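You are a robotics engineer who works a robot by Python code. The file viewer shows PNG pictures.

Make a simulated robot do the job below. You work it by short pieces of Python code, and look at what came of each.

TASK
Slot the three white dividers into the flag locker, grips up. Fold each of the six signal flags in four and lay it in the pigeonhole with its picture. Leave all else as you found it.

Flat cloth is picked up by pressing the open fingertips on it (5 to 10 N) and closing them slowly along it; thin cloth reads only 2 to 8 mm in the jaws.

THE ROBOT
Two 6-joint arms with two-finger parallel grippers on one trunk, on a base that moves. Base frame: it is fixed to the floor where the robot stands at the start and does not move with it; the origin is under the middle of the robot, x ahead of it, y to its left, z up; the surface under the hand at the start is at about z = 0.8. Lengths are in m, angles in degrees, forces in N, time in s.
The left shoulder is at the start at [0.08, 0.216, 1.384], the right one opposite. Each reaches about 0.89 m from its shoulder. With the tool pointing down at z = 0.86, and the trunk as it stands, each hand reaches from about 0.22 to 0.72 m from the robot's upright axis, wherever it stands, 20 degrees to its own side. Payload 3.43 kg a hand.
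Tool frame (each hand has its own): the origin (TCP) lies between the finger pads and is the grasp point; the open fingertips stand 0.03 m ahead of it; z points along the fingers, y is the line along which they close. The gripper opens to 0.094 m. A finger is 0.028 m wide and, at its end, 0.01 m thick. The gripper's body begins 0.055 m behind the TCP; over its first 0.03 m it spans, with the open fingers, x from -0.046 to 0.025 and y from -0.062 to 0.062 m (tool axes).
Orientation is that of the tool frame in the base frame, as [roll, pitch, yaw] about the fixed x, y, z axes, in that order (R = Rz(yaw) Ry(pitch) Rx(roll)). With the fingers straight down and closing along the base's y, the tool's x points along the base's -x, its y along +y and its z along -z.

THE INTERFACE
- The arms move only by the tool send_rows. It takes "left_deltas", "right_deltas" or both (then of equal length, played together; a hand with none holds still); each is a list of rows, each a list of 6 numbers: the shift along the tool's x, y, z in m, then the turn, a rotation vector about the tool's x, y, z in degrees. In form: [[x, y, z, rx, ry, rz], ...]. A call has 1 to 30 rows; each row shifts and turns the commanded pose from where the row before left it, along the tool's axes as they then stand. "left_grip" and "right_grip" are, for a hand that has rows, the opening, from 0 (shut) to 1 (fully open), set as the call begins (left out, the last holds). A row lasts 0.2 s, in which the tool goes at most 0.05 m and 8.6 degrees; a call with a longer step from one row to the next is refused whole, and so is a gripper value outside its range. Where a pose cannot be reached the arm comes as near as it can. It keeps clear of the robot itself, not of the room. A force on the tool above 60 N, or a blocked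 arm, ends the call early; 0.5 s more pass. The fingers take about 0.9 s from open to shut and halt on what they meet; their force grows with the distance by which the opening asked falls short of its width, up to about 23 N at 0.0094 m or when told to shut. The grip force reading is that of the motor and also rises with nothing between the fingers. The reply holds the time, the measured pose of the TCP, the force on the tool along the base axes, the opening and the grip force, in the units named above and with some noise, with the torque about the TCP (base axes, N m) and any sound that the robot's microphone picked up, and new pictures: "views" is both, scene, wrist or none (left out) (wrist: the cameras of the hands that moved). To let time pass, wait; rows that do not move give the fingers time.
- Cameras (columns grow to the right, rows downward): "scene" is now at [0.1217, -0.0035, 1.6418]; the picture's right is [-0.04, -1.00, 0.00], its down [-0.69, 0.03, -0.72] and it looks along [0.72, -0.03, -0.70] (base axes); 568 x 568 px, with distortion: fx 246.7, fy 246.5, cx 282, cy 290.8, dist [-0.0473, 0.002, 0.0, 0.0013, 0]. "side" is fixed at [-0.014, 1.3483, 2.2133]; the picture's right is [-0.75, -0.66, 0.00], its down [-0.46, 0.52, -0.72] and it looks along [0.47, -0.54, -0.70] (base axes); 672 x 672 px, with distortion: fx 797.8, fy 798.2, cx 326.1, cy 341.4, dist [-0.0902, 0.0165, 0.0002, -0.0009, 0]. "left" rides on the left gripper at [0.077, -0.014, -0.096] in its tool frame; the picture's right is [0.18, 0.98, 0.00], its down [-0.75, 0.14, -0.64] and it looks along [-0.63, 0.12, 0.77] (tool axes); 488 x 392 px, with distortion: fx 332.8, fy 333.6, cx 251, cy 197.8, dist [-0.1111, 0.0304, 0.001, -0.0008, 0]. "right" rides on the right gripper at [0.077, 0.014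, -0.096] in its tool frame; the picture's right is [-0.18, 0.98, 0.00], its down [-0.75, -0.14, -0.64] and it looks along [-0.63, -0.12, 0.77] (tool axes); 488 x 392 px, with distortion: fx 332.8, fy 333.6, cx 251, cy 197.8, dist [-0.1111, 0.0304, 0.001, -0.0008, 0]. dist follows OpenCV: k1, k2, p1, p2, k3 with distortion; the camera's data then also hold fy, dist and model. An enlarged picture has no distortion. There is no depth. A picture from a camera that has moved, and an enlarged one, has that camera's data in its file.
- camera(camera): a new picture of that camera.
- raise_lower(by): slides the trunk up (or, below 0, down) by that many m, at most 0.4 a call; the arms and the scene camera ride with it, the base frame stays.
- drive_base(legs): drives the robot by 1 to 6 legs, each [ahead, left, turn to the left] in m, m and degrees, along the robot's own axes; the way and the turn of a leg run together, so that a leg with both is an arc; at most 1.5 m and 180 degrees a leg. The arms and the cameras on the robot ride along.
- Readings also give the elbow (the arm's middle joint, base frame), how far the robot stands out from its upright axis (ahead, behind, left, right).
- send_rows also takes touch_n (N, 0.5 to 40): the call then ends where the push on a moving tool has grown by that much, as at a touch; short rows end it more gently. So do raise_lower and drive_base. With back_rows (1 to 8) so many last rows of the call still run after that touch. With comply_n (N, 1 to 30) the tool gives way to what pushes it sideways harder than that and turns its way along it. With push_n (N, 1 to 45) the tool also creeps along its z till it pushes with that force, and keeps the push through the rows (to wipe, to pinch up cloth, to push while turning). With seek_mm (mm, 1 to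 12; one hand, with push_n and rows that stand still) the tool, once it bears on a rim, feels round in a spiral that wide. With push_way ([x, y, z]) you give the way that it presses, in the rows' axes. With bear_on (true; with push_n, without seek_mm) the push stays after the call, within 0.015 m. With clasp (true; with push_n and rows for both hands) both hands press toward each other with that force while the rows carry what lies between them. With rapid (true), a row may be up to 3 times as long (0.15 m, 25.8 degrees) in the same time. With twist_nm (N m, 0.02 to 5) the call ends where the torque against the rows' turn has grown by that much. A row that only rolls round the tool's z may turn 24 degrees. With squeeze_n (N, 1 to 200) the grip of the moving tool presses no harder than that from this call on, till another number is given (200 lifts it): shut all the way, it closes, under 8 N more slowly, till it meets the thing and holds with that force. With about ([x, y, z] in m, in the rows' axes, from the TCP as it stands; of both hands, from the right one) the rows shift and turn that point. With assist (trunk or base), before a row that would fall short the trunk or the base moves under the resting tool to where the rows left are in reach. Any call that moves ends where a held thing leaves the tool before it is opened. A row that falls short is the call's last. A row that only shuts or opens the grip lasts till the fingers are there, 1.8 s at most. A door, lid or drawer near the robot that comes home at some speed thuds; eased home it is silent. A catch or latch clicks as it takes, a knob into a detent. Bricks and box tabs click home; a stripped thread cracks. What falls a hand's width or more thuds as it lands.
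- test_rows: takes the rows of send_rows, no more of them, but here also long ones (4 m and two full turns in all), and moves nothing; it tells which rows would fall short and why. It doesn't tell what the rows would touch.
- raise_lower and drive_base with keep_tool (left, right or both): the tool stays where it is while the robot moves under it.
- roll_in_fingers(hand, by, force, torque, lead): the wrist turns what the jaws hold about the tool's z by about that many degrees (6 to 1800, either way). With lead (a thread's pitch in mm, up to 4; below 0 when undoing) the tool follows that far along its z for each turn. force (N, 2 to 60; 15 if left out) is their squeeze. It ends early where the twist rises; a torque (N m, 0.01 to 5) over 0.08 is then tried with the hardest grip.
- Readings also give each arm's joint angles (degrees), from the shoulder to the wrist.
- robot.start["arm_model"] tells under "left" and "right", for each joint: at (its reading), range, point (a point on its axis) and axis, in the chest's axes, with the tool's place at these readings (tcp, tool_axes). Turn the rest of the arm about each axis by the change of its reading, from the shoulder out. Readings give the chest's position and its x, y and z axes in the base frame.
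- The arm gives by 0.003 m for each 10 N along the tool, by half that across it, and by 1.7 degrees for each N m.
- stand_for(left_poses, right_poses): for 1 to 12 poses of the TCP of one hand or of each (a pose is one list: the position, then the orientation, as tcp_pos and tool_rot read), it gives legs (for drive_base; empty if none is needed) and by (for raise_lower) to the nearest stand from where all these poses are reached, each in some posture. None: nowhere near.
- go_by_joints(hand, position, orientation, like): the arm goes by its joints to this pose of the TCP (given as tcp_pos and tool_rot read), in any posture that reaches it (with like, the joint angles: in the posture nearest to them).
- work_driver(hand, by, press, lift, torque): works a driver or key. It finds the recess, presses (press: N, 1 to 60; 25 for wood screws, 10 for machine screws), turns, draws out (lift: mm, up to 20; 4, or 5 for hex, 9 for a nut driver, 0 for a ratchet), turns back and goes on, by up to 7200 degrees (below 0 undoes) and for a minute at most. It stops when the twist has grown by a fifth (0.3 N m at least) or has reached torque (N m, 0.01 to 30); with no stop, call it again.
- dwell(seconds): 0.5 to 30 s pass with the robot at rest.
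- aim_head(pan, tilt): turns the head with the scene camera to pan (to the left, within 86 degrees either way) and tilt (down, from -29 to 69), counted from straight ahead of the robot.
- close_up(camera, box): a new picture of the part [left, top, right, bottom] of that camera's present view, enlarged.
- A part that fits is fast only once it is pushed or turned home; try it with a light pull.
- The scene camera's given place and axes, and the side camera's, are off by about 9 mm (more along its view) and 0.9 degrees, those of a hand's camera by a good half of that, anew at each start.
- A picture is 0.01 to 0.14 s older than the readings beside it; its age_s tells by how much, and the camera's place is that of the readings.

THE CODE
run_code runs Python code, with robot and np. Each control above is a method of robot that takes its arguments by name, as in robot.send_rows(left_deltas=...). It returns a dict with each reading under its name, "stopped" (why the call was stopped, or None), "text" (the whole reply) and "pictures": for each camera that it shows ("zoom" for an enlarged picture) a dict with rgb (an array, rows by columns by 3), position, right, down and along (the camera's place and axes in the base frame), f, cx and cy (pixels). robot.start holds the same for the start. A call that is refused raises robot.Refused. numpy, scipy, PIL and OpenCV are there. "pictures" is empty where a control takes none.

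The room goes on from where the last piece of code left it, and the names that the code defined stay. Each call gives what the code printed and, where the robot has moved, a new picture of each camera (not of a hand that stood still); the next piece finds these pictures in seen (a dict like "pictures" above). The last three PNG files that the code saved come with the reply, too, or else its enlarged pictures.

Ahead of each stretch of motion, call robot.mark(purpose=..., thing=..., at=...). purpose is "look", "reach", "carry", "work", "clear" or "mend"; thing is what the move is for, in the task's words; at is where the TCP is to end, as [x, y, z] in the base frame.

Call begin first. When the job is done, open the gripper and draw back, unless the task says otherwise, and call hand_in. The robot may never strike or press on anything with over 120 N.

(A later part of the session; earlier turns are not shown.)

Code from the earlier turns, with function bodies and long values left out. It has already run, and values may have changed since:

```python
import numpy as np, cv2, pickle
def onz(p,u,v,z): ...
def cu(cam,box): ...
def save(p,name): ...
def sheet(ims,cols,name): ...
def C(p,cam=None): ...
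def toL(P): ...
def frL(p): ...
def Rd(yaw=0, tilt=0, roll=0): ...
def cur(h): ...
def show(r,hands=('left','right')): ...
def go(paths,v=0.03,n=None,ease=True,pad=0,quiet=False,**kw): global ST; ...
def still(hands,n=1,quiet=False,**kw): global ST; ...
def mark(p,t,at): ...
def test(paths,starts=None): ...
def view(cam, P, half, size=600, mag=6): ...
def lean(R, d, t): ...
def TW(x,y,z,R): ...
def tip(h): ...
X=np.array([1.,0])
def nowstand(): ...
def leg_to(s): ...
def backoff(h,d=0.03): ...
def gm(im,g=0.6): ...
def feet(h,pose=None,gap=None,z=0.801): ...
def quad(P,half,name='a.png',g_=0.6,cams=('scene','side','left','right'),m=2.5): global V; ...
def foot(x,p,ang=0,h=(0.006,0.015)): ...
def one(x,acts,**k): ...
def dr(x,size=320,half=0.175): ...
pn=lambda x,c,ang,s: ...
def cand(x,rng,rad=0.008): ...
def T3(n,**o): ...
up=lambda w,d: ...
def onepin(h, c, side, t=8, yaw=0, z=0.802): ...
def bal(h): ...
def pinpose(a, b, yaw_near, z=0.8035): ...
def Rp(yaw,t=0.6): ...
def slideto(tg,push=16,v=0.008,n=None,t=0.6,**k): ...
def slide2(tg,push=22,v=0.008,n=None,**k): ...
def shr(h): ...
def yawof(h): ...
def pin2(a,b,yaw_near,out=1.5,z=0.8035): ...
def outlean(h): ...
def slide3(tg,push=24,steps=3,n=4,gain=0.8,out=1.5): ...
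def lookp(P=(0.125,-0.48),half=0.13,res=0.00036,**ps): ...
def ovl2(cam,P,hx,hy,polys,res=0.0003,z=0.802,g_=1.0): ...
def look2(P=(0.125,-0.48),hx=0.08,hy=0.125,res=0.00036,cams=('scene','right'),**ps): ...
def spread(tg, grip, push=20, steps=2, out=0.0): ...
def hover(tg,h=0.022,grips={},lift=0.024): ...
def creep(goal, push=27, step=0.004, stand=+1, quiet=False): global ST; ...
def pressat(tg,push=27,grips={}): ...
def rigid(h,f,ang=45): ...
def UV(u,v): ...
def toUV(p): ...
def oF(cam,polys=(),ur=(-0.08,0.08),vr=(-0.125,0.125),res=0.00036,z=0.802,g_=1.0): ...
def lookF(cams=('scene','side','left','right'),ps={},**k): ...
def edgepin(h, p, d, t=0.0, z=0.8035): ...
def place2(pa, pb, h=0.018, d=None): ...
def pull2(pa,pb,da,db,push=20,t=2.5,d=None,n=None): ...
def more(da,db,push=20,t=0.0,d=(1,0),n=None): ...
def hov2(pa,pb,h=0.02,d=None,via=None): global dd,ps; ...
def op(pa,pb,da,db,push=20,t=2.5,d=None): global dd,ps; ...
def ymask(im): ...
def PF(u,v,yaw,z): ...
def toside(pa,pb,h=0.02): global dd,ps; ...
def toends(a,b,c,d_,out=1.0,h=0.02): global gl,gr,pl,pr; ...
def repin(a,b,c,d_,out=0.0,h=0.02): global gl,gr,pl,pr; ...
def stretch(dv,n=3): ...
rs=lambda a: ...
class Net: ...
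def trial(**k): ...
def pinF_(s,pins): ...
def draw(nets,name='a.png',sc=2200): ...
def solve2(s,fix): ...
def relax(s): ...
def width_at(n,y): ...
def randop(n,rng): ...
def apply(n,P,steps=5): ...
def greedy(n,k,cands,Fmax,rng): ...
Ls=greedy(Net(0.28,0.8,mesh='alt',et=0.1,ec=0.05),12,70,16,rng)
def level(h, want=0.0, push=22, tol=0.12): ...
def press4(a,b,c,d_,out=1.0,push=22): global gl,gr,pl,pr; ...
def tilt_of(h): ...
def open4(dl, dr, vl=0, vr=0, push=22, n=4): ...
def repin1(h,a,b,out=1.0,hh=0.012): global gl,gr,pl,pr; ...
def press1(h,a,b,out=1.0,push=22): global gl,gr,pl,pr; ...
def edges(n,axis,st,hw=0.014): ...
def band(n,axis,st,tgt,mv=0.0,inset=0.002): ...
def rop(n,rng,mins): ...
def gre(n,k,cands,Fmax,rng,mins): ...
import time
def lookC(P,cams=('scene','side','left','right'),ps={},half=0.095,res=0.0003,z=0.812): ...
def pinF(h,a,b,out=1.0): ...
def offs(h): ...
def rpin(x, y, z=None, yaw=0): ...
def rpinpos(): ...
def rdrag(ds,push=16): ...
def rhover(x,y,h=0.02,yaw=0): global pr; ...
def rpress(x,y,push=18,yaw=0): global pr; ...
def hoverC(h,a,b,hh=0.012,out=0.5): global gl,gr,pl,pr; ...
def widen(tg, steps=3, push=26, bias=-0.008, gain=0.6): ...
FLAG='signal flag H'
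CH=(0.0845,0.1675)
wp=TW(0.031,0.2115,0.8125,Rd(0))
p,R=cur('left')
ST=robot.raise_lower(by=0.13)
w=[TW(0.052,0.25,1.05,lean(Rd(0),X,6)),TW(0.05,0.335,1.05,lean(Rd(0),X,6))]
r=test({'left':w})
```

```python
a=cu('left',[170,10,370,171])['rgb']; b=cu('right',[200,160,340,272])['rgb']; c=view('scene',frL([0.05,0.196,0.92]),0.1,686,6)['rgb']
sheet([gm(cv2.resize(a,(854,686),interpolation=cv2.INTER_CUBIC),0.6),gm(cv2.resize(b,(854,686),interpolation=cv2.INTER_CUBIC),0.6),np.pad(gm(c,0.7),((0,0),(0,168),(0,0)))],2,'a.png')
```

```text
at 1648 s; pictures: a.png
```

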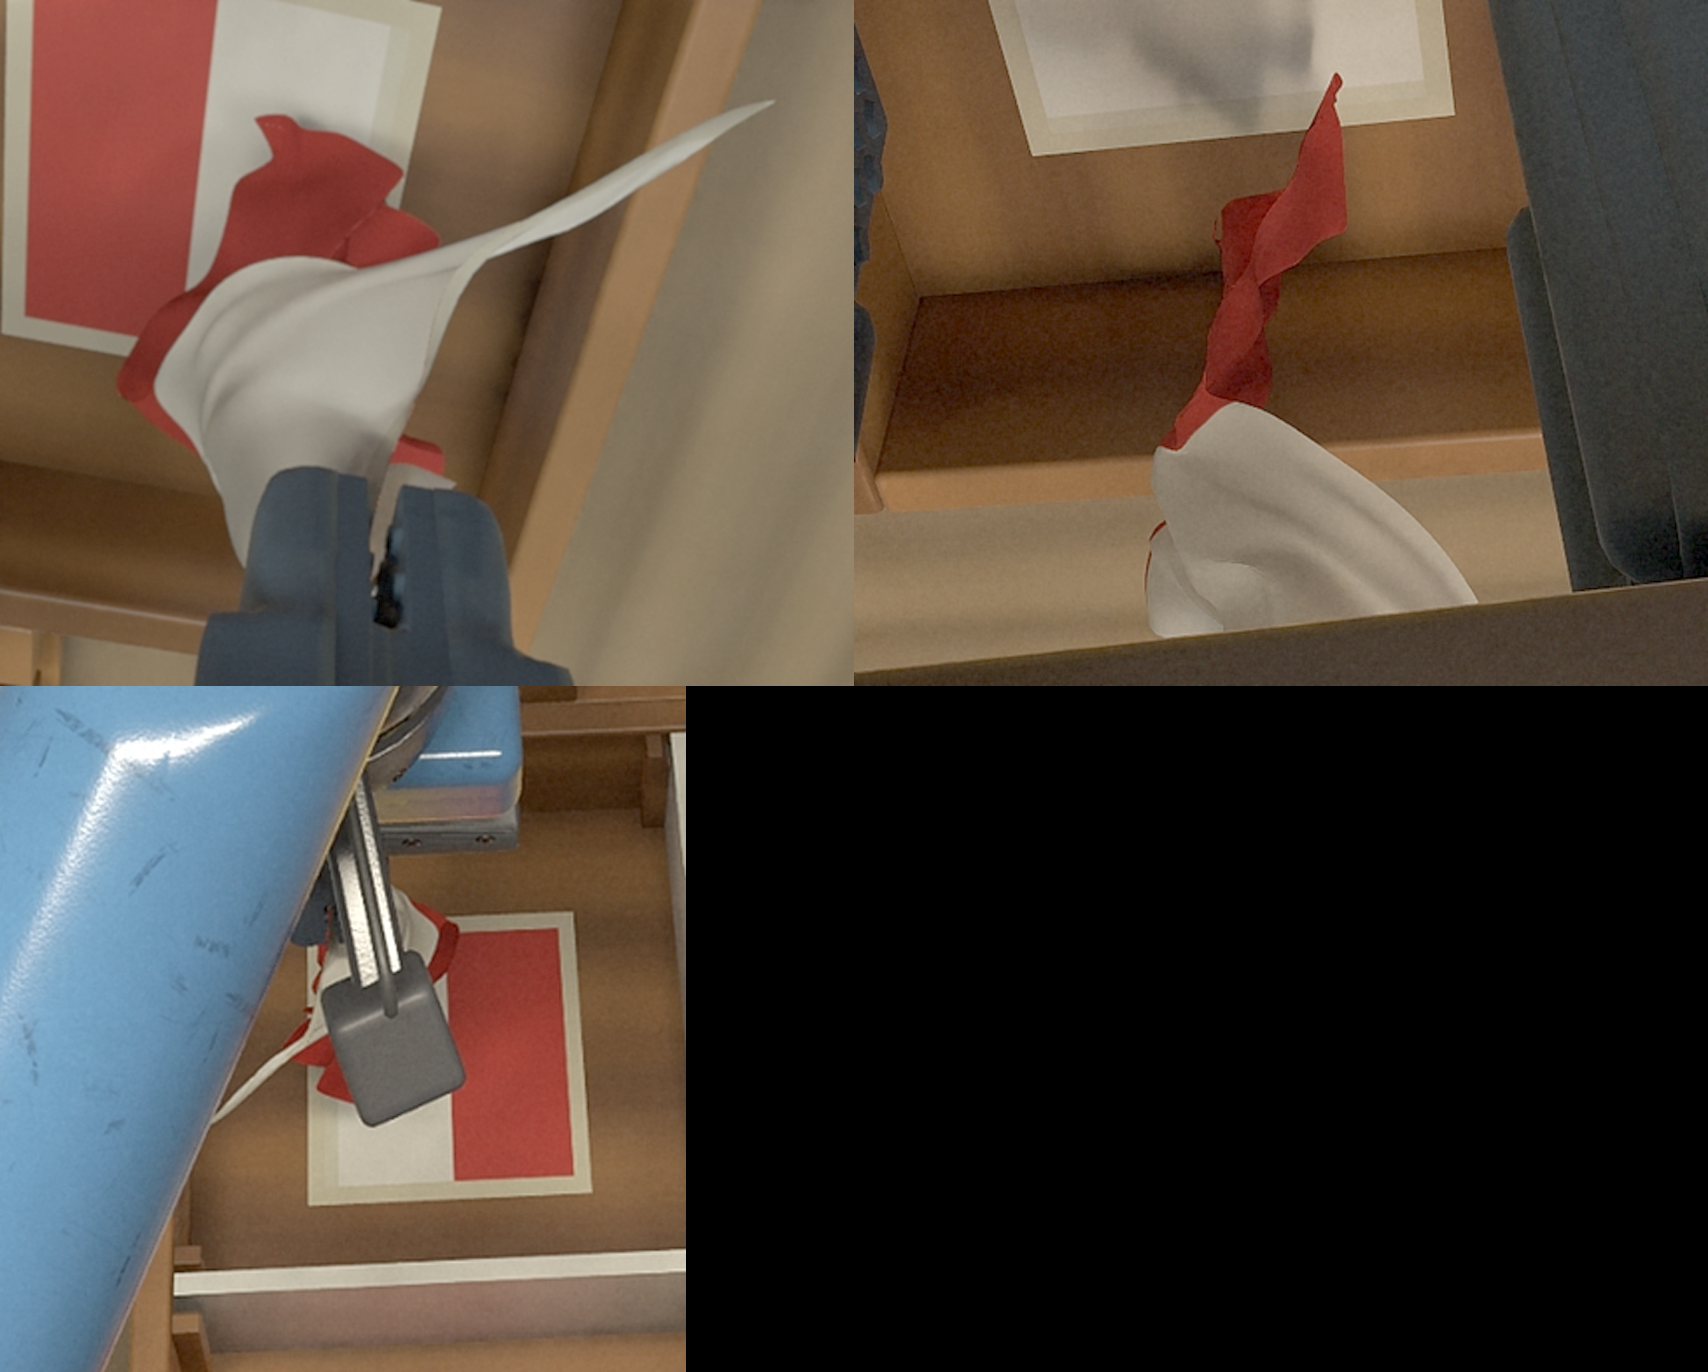

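```python
w=[TW(0.09,0.2,1.04,lean(Rd(0),X,11)),TW(0.115,0.2,1.065,lean(Rd(0),X,18))]
r=test({'left':w})
mark('mend',FLAG,[0.115,0.44,1.09])
if r['text'].startswith('every'): go({'left':w},v=0.018)
leg=leg_to((-0.391,0.41,0.0)); print(leg)
ST=robot.drive_base(legs=[leg]); show(ST); print(nowstand())
a=cu('left',[150,10,400,211])['rgb']; b=cu('right',[170,130,370,291])['rgb']; c=view('scene',frL(tip('left')-[0,0,0.1]),0.13,686,5)['rgb']
sheet([gm(cv2.resize(a,(854,686),interpolation=cv2.INTER_CUBIC),0.6),gm(cv2.resize(b,(854,686),interpolation=cv2.INTER_CUBIC),0.6),np.pad(gm(c,0.7),((0,0),(0,168),(0,0)))],2,'a.png')
```

```text
every row is in reach
t=1649.1 stop=None H=1.508 base=[0.4083, 0.8169, -3.1]
 left L=[0.1057 0.1995 1.0946] rot=[-179.9, 17.7, 176.8] F=[0.1, 1.1, -3.6] gap=0.0018 gf=22.7 J=[-27.6, 11.6, 0.0, 109.1, -8.3, -104.6, 24.3]
left joints allow a turn about the tool's z of: [190.0, -140.0]
[0.001179131996327028, 0.23968898527292506, -0.01575751994506147]
t=1651.4 stop=None H=1.508 base=[0.4198, 1.0541, -3.1]
 left L=[0.1061 0.4361 1.0944] rot=[179.9, 17.7, 176.9] F=[0.2, 2.4, -3.5] gap=0.0018 gf=22.8 J=[-27.6, 11.5, 0.0, 109.0, -8.3, -104.6, 24.3]
 right L=[0.0491 0.2709 1.0472] rot=[-175.9, 0.2, -93.0] F=[2.5, 1.4, 0.8] gap=0.0470 gf=0.1 J=[-13.0, 2.5, 0.0, 113.3, -1.0, -111.8, -77.4]
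(np.float64(-0.3916188156646368), np.float64(0.4040831435017908), np.float64(0.01575751994506147), np.float64(1.5077999999999998))
at 1652 s; pictures: scene, right, left, side, a.png
```

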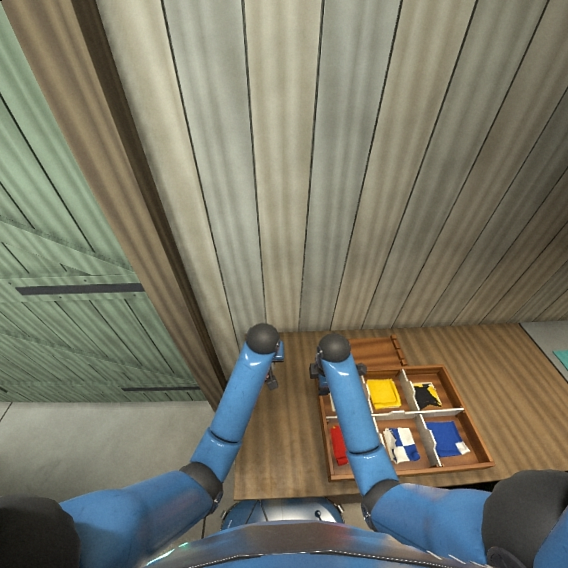

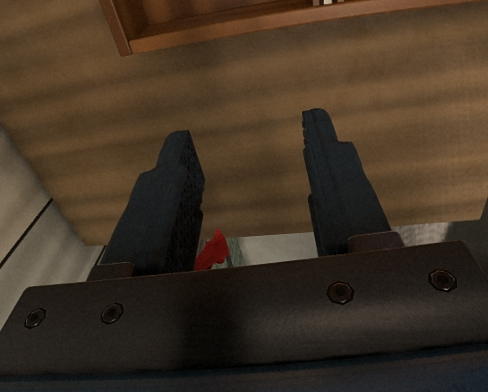

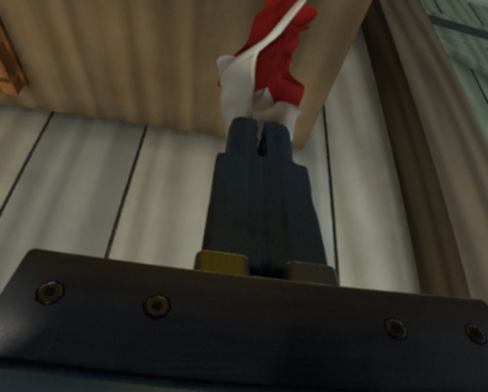

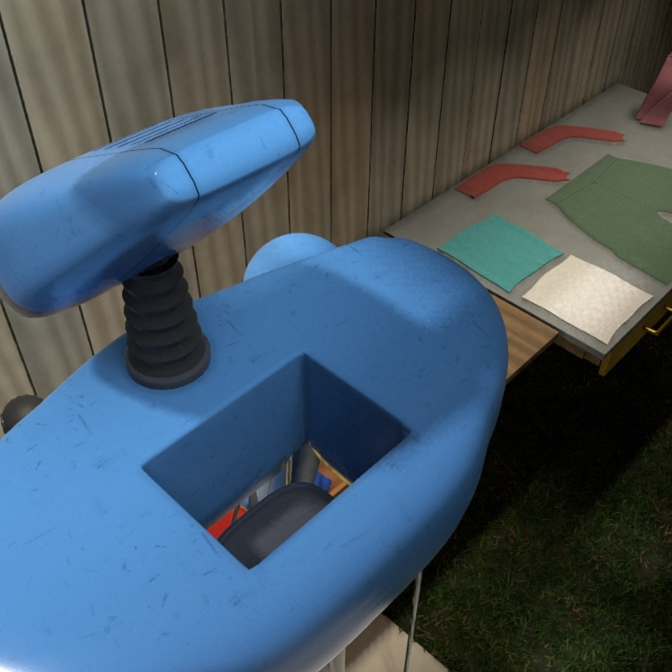

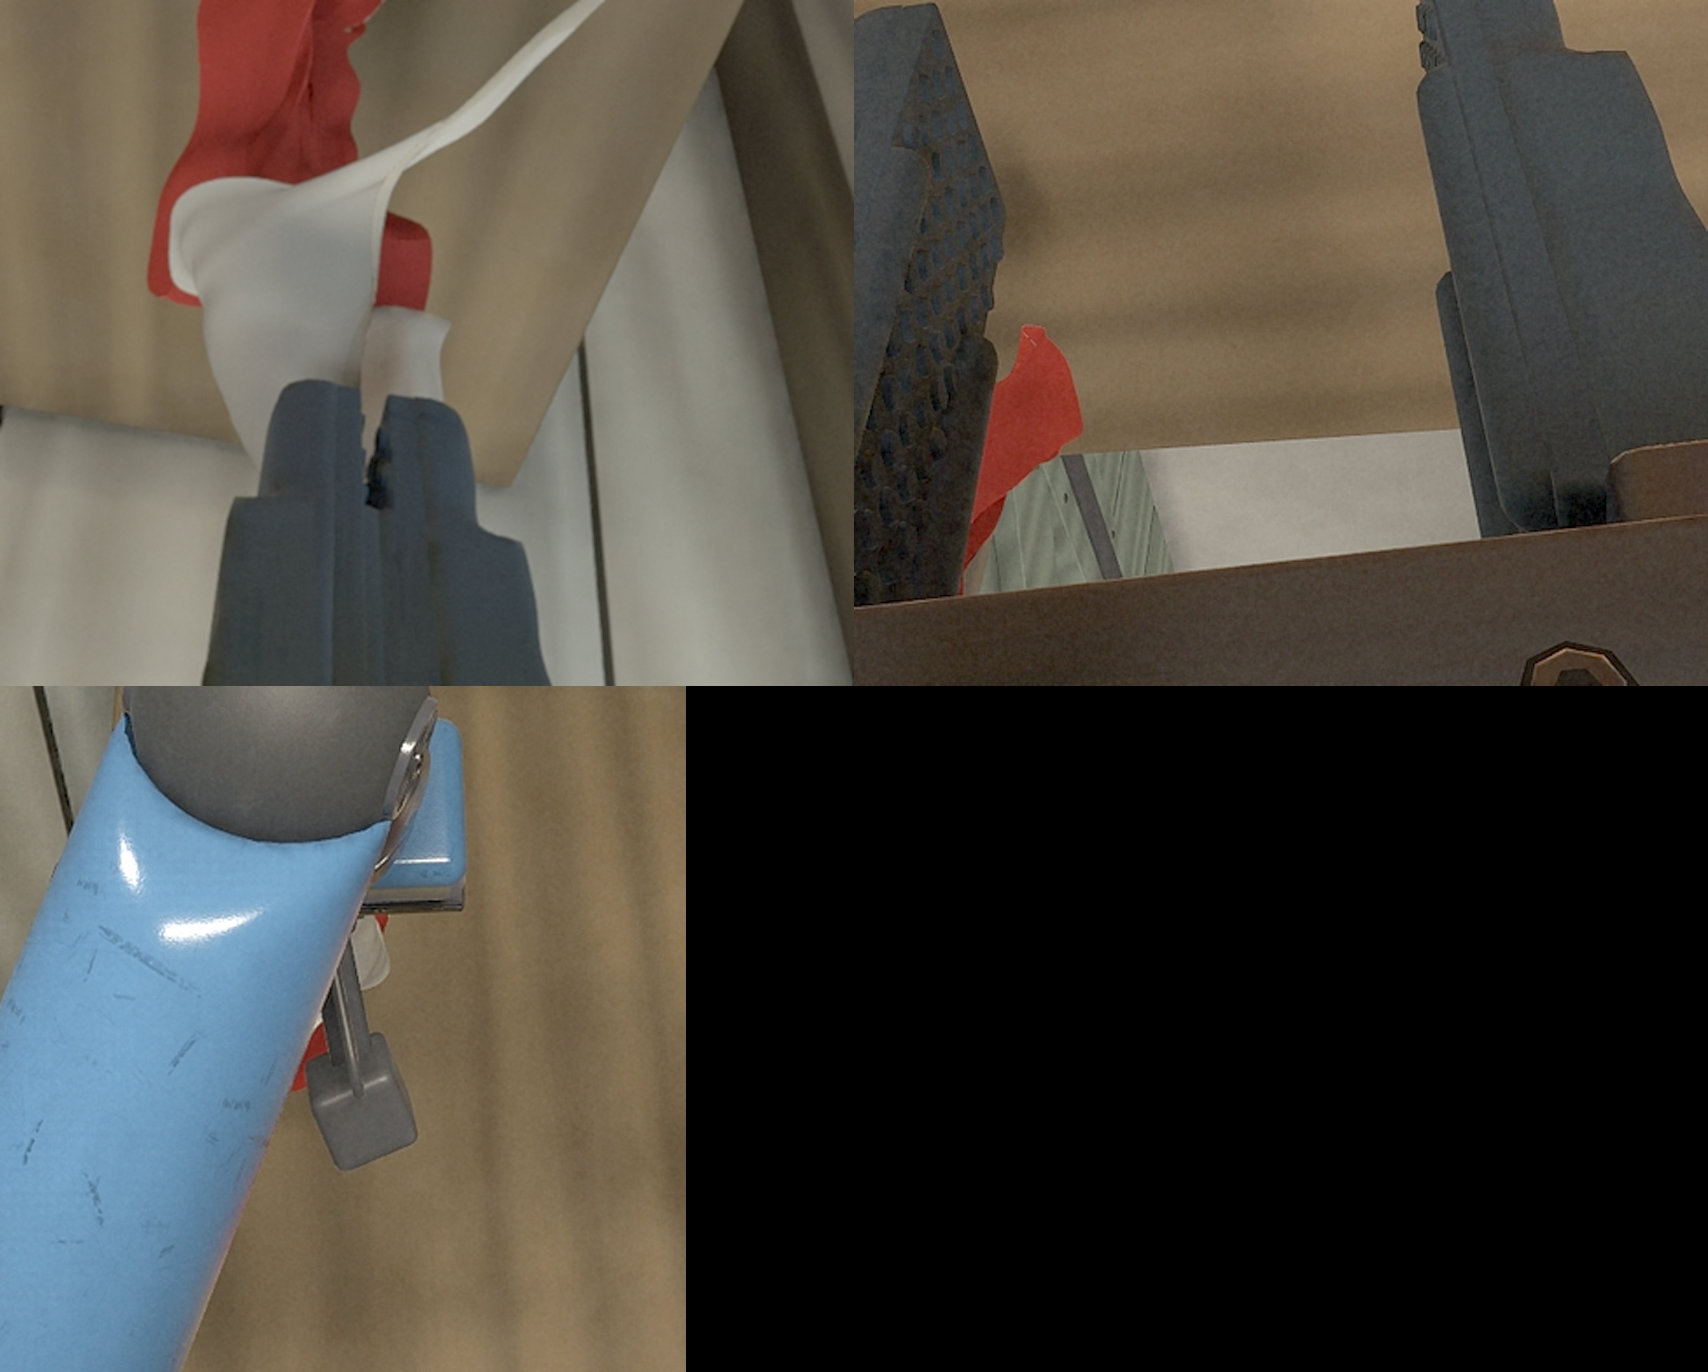

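```python
ps=C(robot.camera(camera='scene')['pictures']['scene'],'scene')
print('table edge',toL(onz(ps,235,498,0.8)).round(3),toL(onz(ps,234,470,0.8)).round(3))
yc=0.415
lp=[TW(0.135,0.425,1.02,lean(Rd(0),X,14)),TW(0.112,yc,0.985,lean(Rd(0),X,12)),TW(0.062,yc,0.932,lean(Rd(15),X,12)),TW(0.005,yc,0.875,lean(Rd(60),X,15)),TW(-0.045,yc,0.835,lean(Rd(88),X,24)),TW(-0.075,yc,0.813,lean(Rd(90),X,32))]
wr=[TW(0.05,0.255-0.012*i,1.017,lean(Rd(90),X,4)) for i in range(6)]
r=test({'left':lp,'right':wr})
if r['text'].startswith('every'):
    mark('mend',FLAG,toL(lp[-1][0]))
    go({'left':lp,'right':wr},v=0.022)
    sheet([ovl2(c,(0.03,0.415),0.14,0.11,feet('left'),0.0004,g_=(0.65 if c=='right' else 0.85)) for c in('scene','left','right')],3,'b.png')
```

```text
table edge [-0.205  0.553  0.8  ] [-0.131  0.562  0.8  ]
every row is in reach
t=1661.9 stop=None H=1.508 base=[0.4174, 1.0543, -3.0]
 left L=[-0.0907  0.418   0.8381] rot=[-147.9, -0.1, -93.2] F=[0.2, 0.2, -1.6] gap=0.0018 gf=22.1 J=[-61.6, -14.4, 0.0, 85.9, -32.9, -59.2, 165.5]
 right L=[0.0478 0.1985 1.0473] rot=[-175.9, 0.0, -92.9] F=[1.3, 2.0, -0.2] gap=0.0470 gf=0.1 J=[-0.6, 0.9, 0.0, 115.1, 0.0, -111.9, -89.4]
left joints allow a turn about the tool's z of: [330.0, 0.0]
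right joints allow a turn about the tool's z of: [260.0, -80.0]
at 1662 s; pictures: scene, right, left, side, b.png
```

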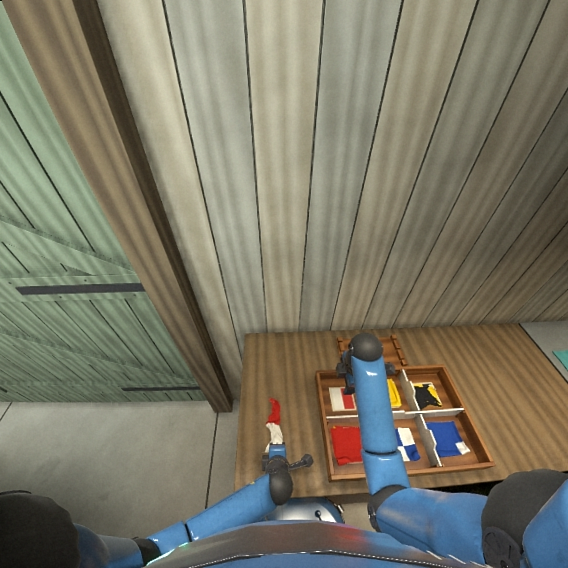

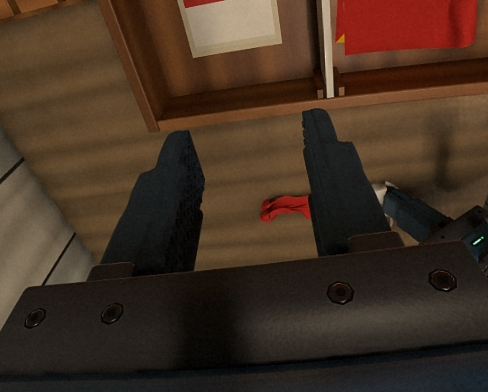

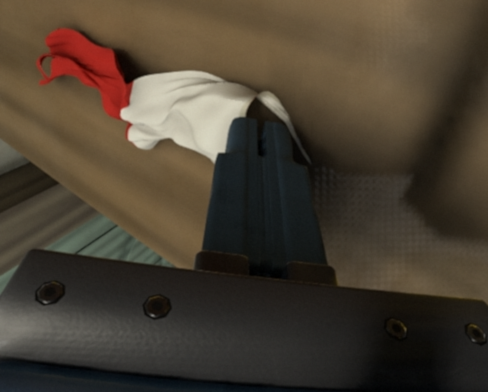

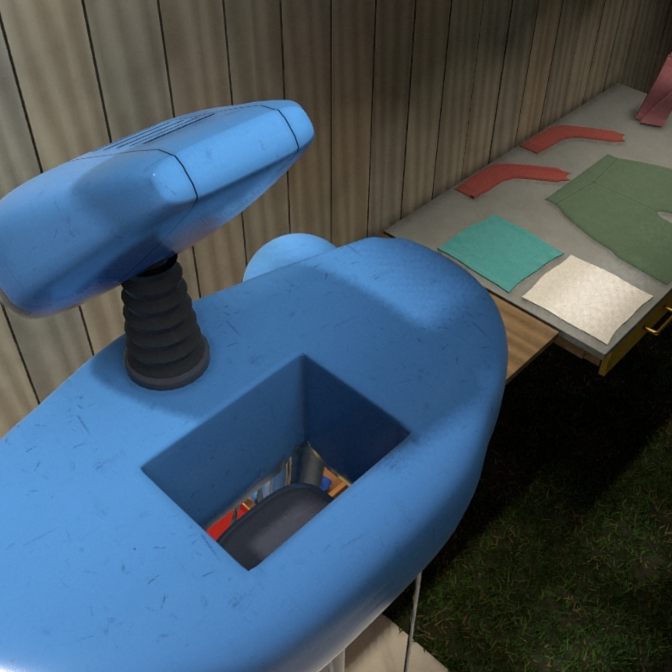

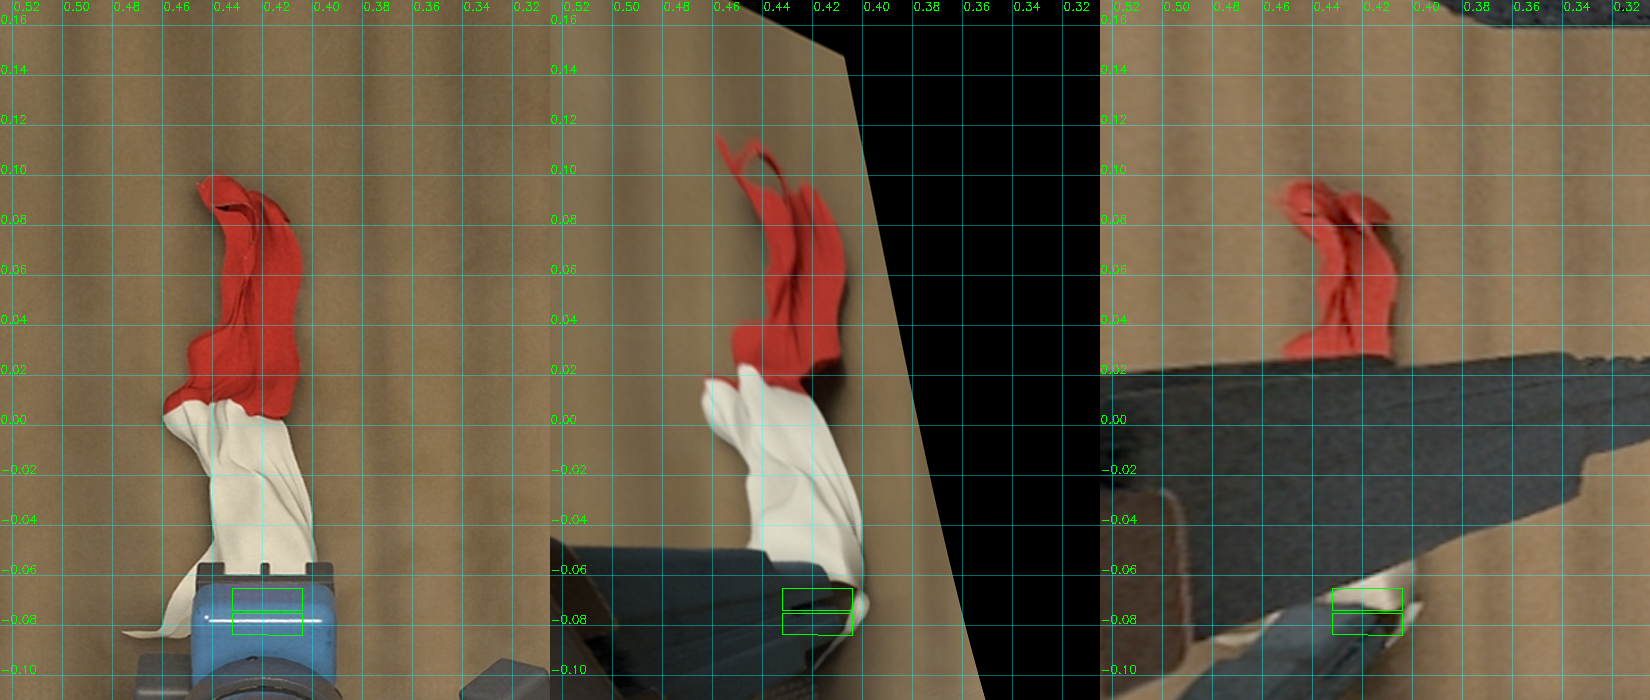

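```python
mark('clear',FLAG,[-0.06,0.47,0.91])
still(['left'],2,left_grip=0.15,squeeze_n=200,quiet=True)
b=backoff('left',0.032)
wl=[TW(-0.085,0.44,0.865,lean(Rd(65),X,20)),TW(-0.05,0.48,0.88,lean(Rd(0),X,8)),TW(0.0,0.51,0.875,Rd(-60)),TW(0.02,0.515,0.87,Rd(-90))]
r=test({'left':[b]+wl})
if r['text'].startswith('every'):
    go({'left':[b]},v=0.014,quiet=True)
    go({'left':wl},v=0.035,left_grip=0.5)
    ST=robot.raise_lower(by=-0.112,keep_tool='left'); show(ST); print(nowstand())
    sheet([ovl2(c,(0.01,0.425),0.12,0.075,[],0.00025,g_=(0.65 if c=='right' else 0.85)) for c in('scene','left','right')],3,'b.png')
```

```text
left hand would fall short: row 1 (row 1: the arm would meet the robot's body; short by 0.024 m and 0.0 degrees; another posture of the arm reaches the last pose; with assist the robot looks for a place from which the rows are in reach)
at 1663 s; pictures: scene, left, side
```

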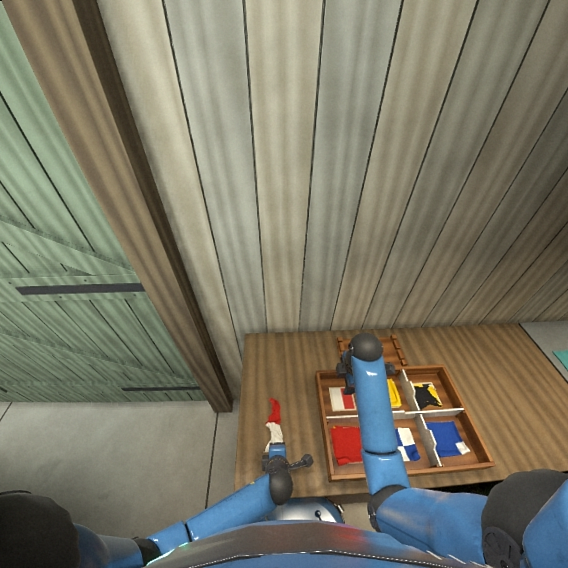

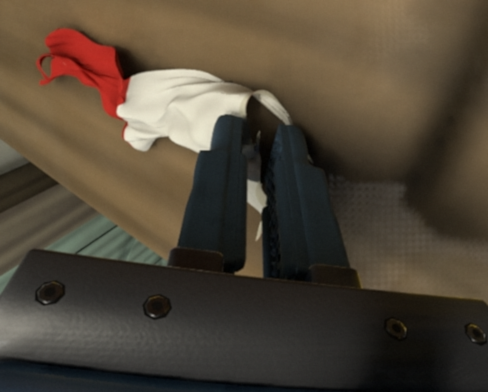

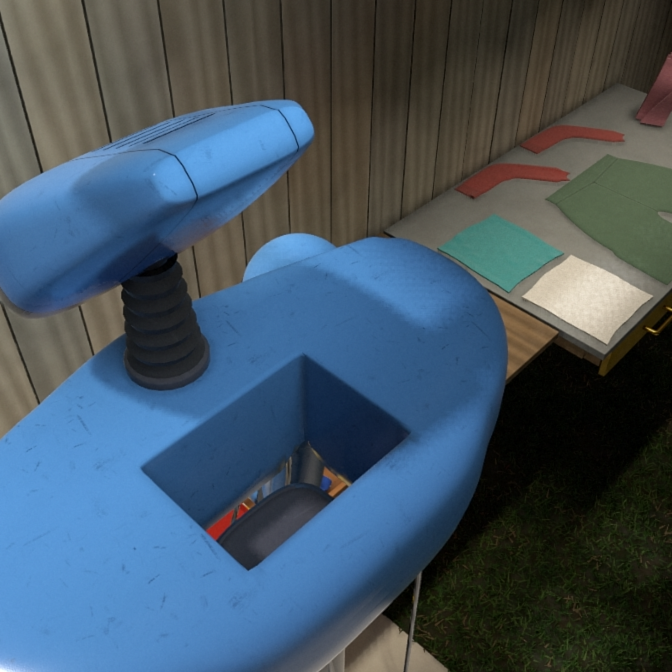

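```python
b=TW(-0.08,0.418,0.84,lean(Rd(88),X,24))
wl=[TW(-0.065,0.44,0.87,lean(Rd(62),X,14)),TW(-0.035,0.48,0.88,lean(Rd(0),X,6)),TW(0.0,0.51,0.875,Rd(-60)),TW(0.02,0.515,0.87,Rd(-90))]
r=test({'left':[b]+wl})
if r['text'].startswith('every'):
    mark('clear',FLAG,toL(wl[-1][0]))
    go({'left':[b]},v=0.014,quiet=True)
    go({'left':wl},v=0.035,left_grip=0.5)
    ST=robot.raise_lower(by=-0.112,keep_tool='left'); show(ST); print(nowstand())
    sheet([ovl2(c,(0.01,0.425),0.12,0.075,[],0.00025,g_=(0.65 if c=='right' else 0.85)) for c in('scene','left','right')],3,'b.png')
```

```text
every row is in reach
t=1671.4 stop=None H=1.508 base=[0.4174, 1.0543, -3.0]
 left L=[0.0215 0.5142 0.9005] rot=[-179.8, 0.0, 86.5] F=[-0.2, 1.2, -1.1] gap=0.0468 gf=0.1 J=[-18.5, -0.3, 0.0, 89.8, 0.1, -89.7, -72.0]
left joints allow a turn about the tool's z of: [100.0, -240.0]
t=1673.6 stop=None H=1.396 base=[0.4174, 1.0543, -3.0]
 left L=[0.0216 0.5145 0.901 ] rot=[-179.8, 0.0, 86.7] F=[0.0, 1.6, 0.1] gap=0.0468 gf=0.0 J=[-18.4, 0.6, 0.0, 109.1, 0.1, -109.9, -71.9]
 right L=[0.0482 0.1985 0.9358] rot=[-175.9, 0.0, -92.9] F=[0.9, -1.1, 1.3] gap=0.0470 gf=0.1 J=[-0.6, 1.0, 0.0, 115.1, -0.1, -112.0, -89.4]
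(np.float64(-0.39149117410620315), np.float64(0.4090974936723074), np.float64(0.11575751994506156), np.float64(1.3960999999999997))
at 1674 s; pictures: scene, right, left, side, b.png
```

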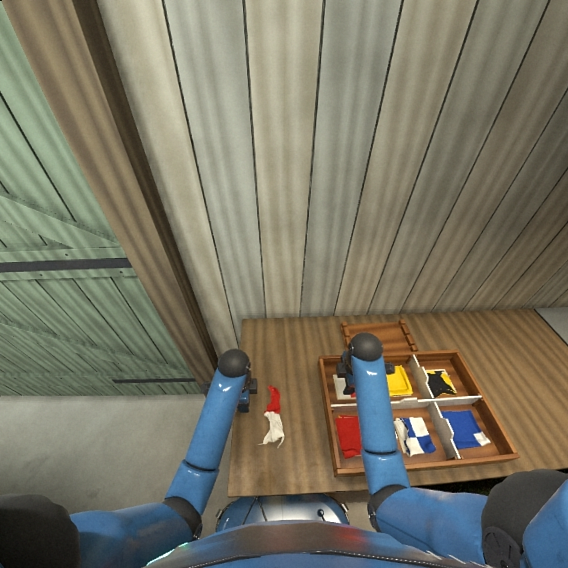

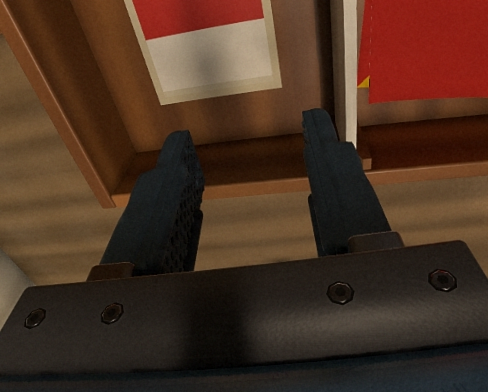

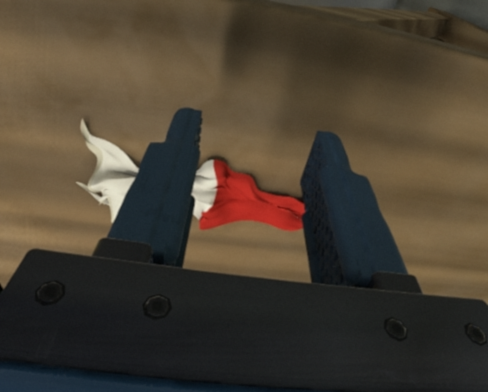

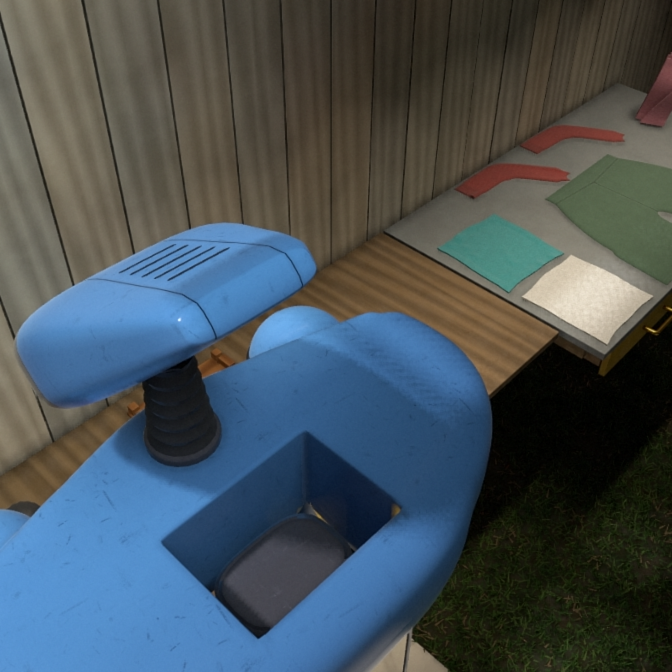

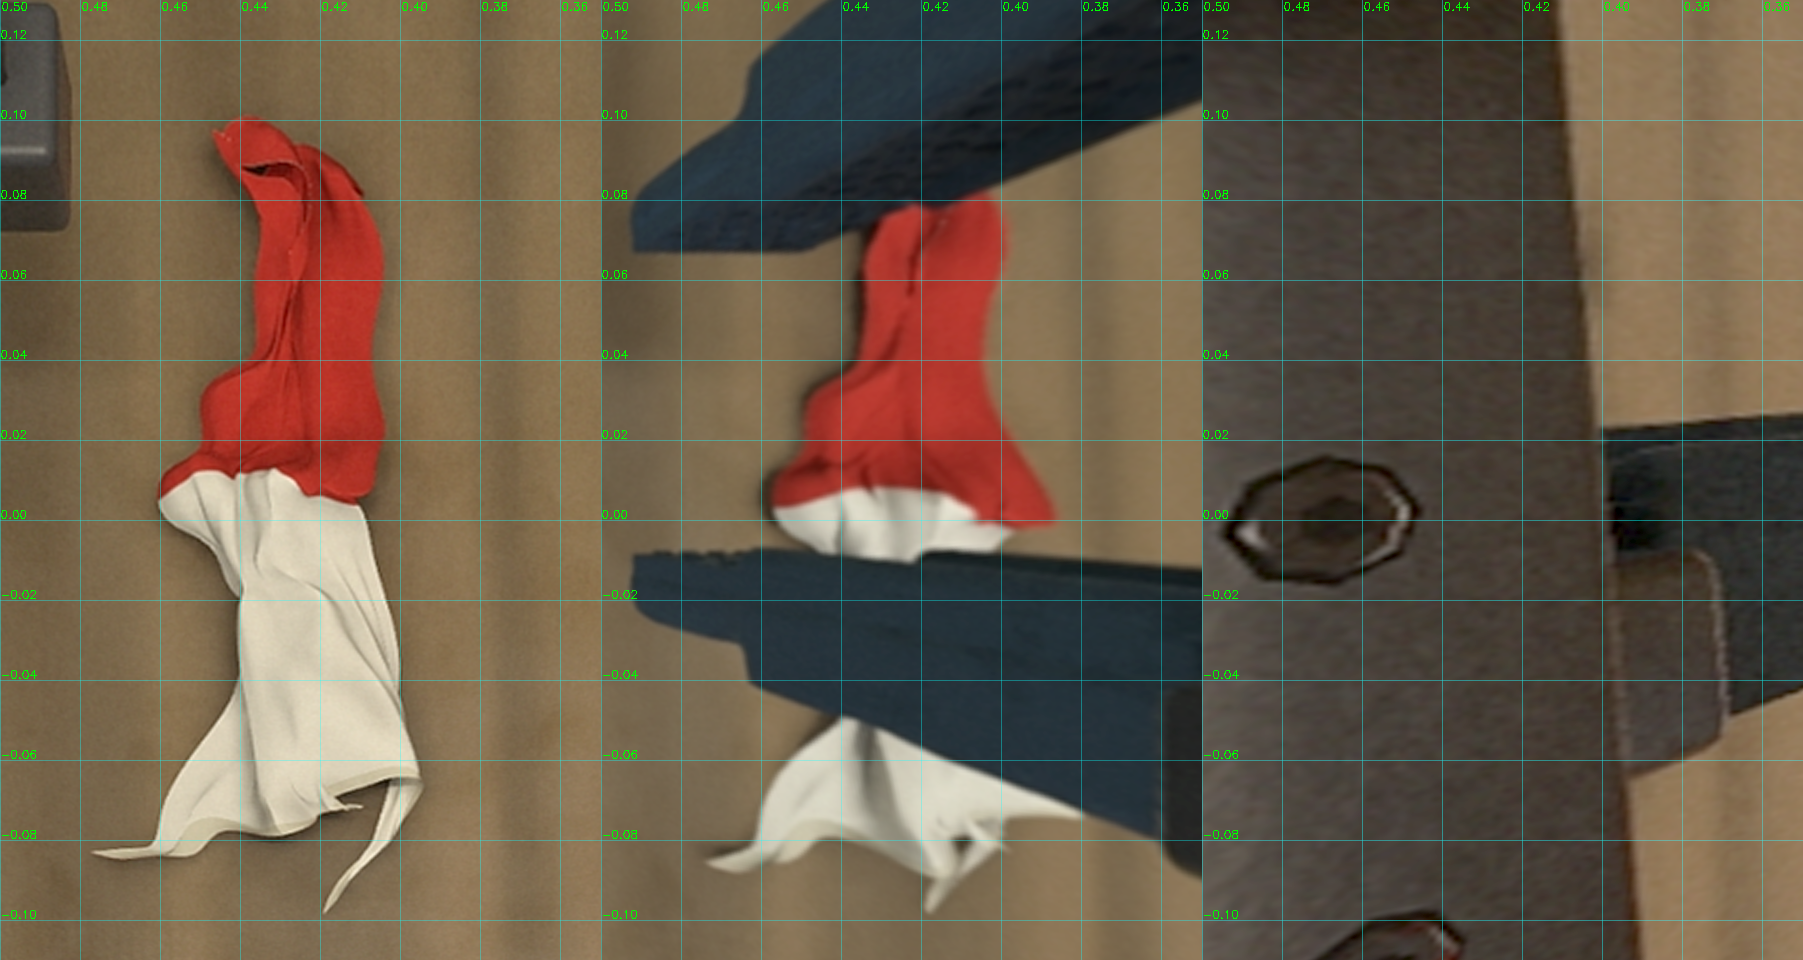

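```python
a=view('scene',frL([0.055,0.425,0.805]),0.06,800,6)['rgb']; b=view('scene',frL([-0.045,0.43,0.805]),0.06,800,6)['rgb']
c=cu('left',[185,135,320,243])['rgb']; d=cu('left',[60,110,180,206+20])['rgb']
sheet([gm(a,0.65),gm(b,1.1),gm(cv2.resize(c,(800,642),interpolation=cv2.INTER_CUBIC),0.65)[:642],gm(cv2.resize(d,(800,642),interpolation=cv2.INTER_CUBIC),1.0)][:2],2,'a.png')
sheet([gm(cv2.resize(c,(800,642),interpolation=cv2.INTER_CUBIC),0.65),gm(cv2.resize(d,(800,642),interpolation=cv2.INTER_CUBIC),1.0)],2,'b.png')
```

```text
at 1674 s; pictures: a.png, b.png
```

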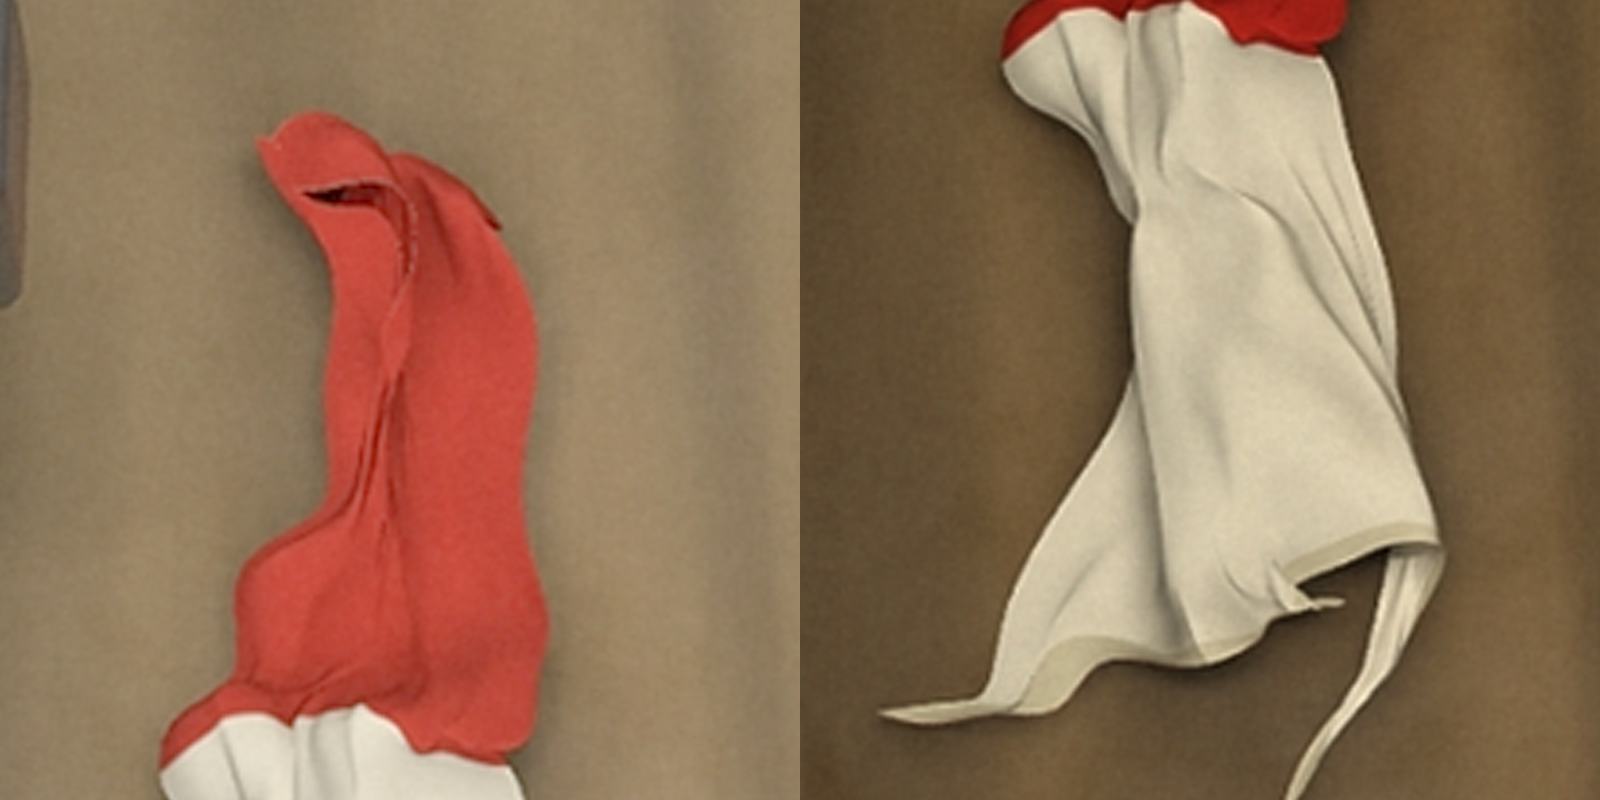

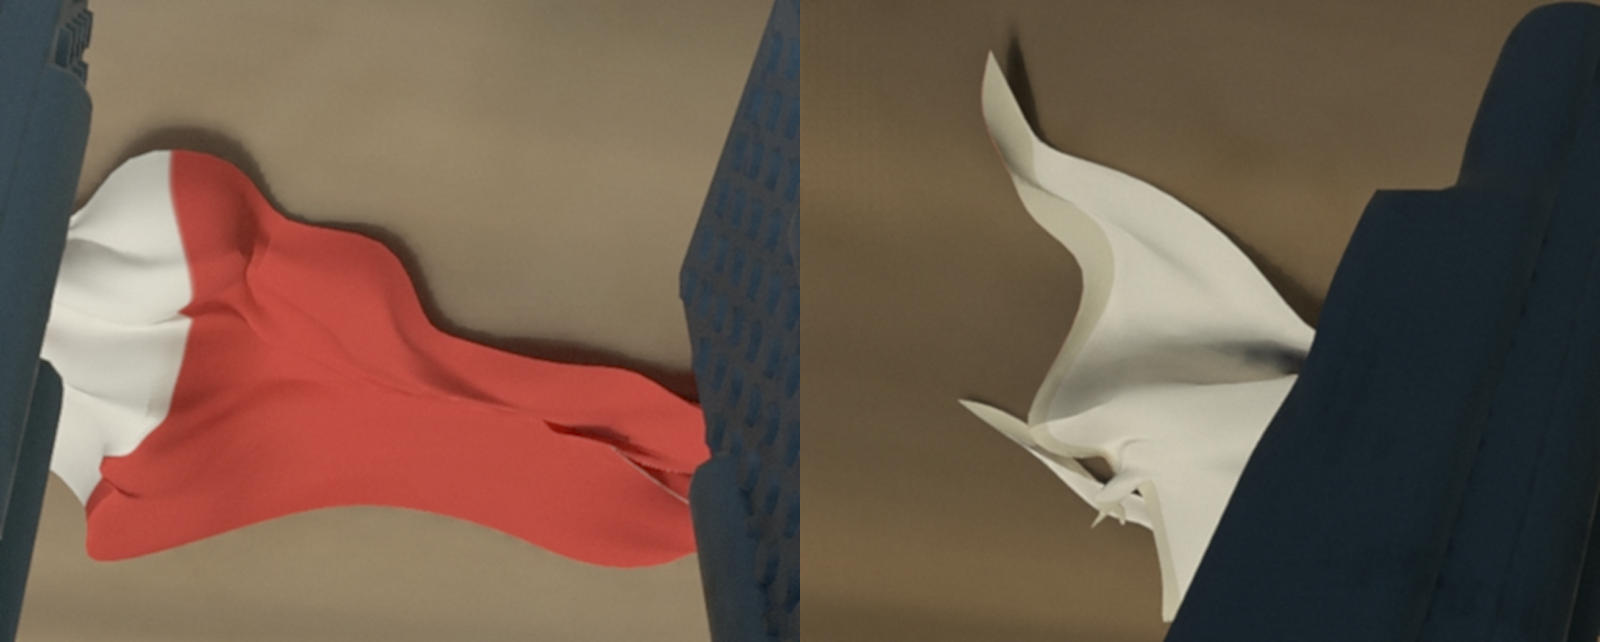

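```python
def edge_at(n,axis,st,hw=0.006):
    G=n.G(); out=[]
    for e in ((G[0],G[-1]) if axis==0 else (G[:,0],G[:,-1])):
        o=e[:,1-axis]; i=np.argmin(abs(o-st)); out.append(e[i].copy())
    return out
def rop2(n,rng):
    ax=int(rng.random()<0.35); o=1-ax; lo,hi=n.P[:,o].min(),n.P[:,o].max(); c=(n.P[:,ax].min()+n.P[:,ax].max())/2
    w=np.ptp(n.P[:,ax])
    if w<0.11 and rng.random()<0.7:
        sp=rng.uniform(0.105,max(0.106,hi-lo-0.01)); s0=rng.uniform(lo+0.005,max(lo+0.006,hi-sp-0.005)); mv=rng.uniform(0,0.012)
        a=band(n,ax,s0,0.104,-mv); b=band(n,ax,s0+sp,0.104,mv)
        return ('across%d'%ax,s0,s0+sp,mv),(None if a is None or b is None else a+b)
    sp=rng.uniform(0.04,0.104); s0=rng.uniform(lo+0.003,hi-sp-0.003); op_=rng.uniform(0,0.104-sp)*0.5*rng.random(); tgt=min(0.225,w+rng.uniform(-0.02,0.07)); P=[]
    A=edge_at(n,ax,s0); B_=edge_at(n,ax,s0+sp)
    if min(A[1][ax]-A[0][ax],B_[1][ax]-B_[0][ax])<0.085: return None,None
    for k,s in((0,-1),(1,1)):
        mv=max(0,tgt/2-s*((A[k][ax]+B_[k][ax])/2-c))
        for q,sg in((A[k],-1),(B_[k],1)):
            pos=q.copy(); pos[ax]+=s*0.008; d=np.zeros(2); d[ax]=s*mv; d[o]=sg*op_
            P.append((pos,np.pi/2 if ax==0 else 0,d))
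    return ('sides%d'%ax,s0,s0+sp,op_,tgt),P
def gre2(n,k,cands,Fmax,rng):
    L=[]
    for s_ in range(k):
        best=None
        for c in range(cands):
            d,P=rop2(n,rng)
            if P is None: continue
            m,F=apply(n,P)
            if m is None or F>Fmax: continue
            sc=m.area()+0.25*(((m.l0/m.L0)**2).mean())*490
            if best is None or sc>best[0]: best=(sc,m,d,F)
        if best is None: continue
        n=best[1]; L.append(n); print(best[2][0],np.round(best[2][1:],3),'F %.0f area %.0f'%(best[3],n.area()),np.round(n.dims(),3))
    return L
t0=time.time(); rng=np.random.default_rng(2)
n=Net(0.22,0.8,'alt',0.1,0.05,True,12,12,0.22,0.226); print(n.area())
Ls=gre2(n,12,30,40,rng); print(time.time()-t0)
def draw2(nets,name='a.png',sc=1600):
    ims=[]
    for n in nets:
        im=np.full((400,420,3),255,np.uint8); c=n.P.mean(0); q=((n.P-c)*sc+[210,200]).astype(int)
        for (a,b),r in zip(n.E,n.l0/n.L0): cv2.line(im,tuple(q[a]),tuple(q[b]),(int(255*(1-min(r,1))),int(160*r),0),1)
        cv2.putText(im,'%.0f'%n.area(),(5,20),0,0.6,(0,0,0)); ims.append(im)
    sheet(ims,4,name)
draw2(Ls)
```

```text
87.5072
Traceback (most recent call last):
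  File "code443", line 38, in <module>
    Ls=gre2(n,12,30,40,rng); print(time.time()-t0)
  File "code443", line 27, in gre2
    d,P=rop2(n,rng)
        ~~~~^^^^^^^
  File "code443", line 13, in rop2
    sp=rng.uniform(0.04,0.104); s0=rng.uniform(lo+0.003,hi-sp-0.003); op_=rng.uniform(0,0.104-sp)*0.5*rng.random(); tgt=min(0.225,w+rng.uniform(-0.02,0.07)); P=[]
                                   ~~~~~~~~~~~^^^^^^^^^^^^^^^^^^^^^^
ValueError: high - low < 0
at 1674 s; pictures: none, as the robot has not moved
```

```python
_rop2=rop2
def rop2(n,rng):
    try: return _rop2(n,rng)
    except ValueError: return None,None
def draw2(nets,name='a.png',sc=1600):
    ims=[]
    for n in nets:
        im=np.full((400,420,3),255,np.uint8); c=n.P.mean(0); q=((n.P-c)*sc+[210,200]).astype(int)
        for (a,b),r in zip(n.E,n.l0/n.L0): cv2.line(im,tuple(q[a]),tuple(q[b]),(int(255*(1-min(r,1))),int(160*r),0),1)
        cv2.putText(im,'%.0f'%n.area(),(5,20),0,0.6,(0,0,0)); ims.append(im)
    sheet(ims,4,name)
t0=time.time(); rng=np.random.default_rng(2)
n=Net(0.22,0.8,'alt',0.1,0.05,True,12,12,0.22,0.226); print(n.area())
Ls=gre2(n,12,40,40,rng); print(time.time()-t0); draw2(Ls)
```

```text
87.5072
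across0 [-0.056  0.063  0.009] F 14 area 147 [0.17  0.075]
sides0 [-0.045  0.049  0.002  0.146] F 11 area 171 [0.155 0.098]
sides0 [-0.008  0.071  0.004  0.19 ] F 14 area 213 [0.138 0.169]
sides0 [-0.031  0.03   0.004  0.22 ] F 16 area 237 [0.117 0.192]
sides1 [0.005 0.076 0.008 0.219] F 13 area 261 [0.179 0.163]
sides0 [0.013 0.092 0.011 0.225] F 26 area 284 [0.163 0.205]
sides1 [-0.07   0.029  0.001  0.225] F 13 area 306 [0.178 0.197]
sides0 [-0.048 -0.008  0.003  0.225] F 18 area 326 [0.168 0.207]
sides1 [-0.048  0.013  0.002  0.225] F 9 area 339 [0.184 0.198]
sides0 [-0.081 -0.026  0.011  0.225] F 25 area 349 [0.18  0.199]
sides0 [0.02  0.09  0.009 0.225] F 15 area 359 [0.176 0.201]
sides1 [-0.024  0.022  0.027  0.225] F 33 area 368 [0.202 0.188]
53.68304181098938
at 1674 s; pictures: a.png
```

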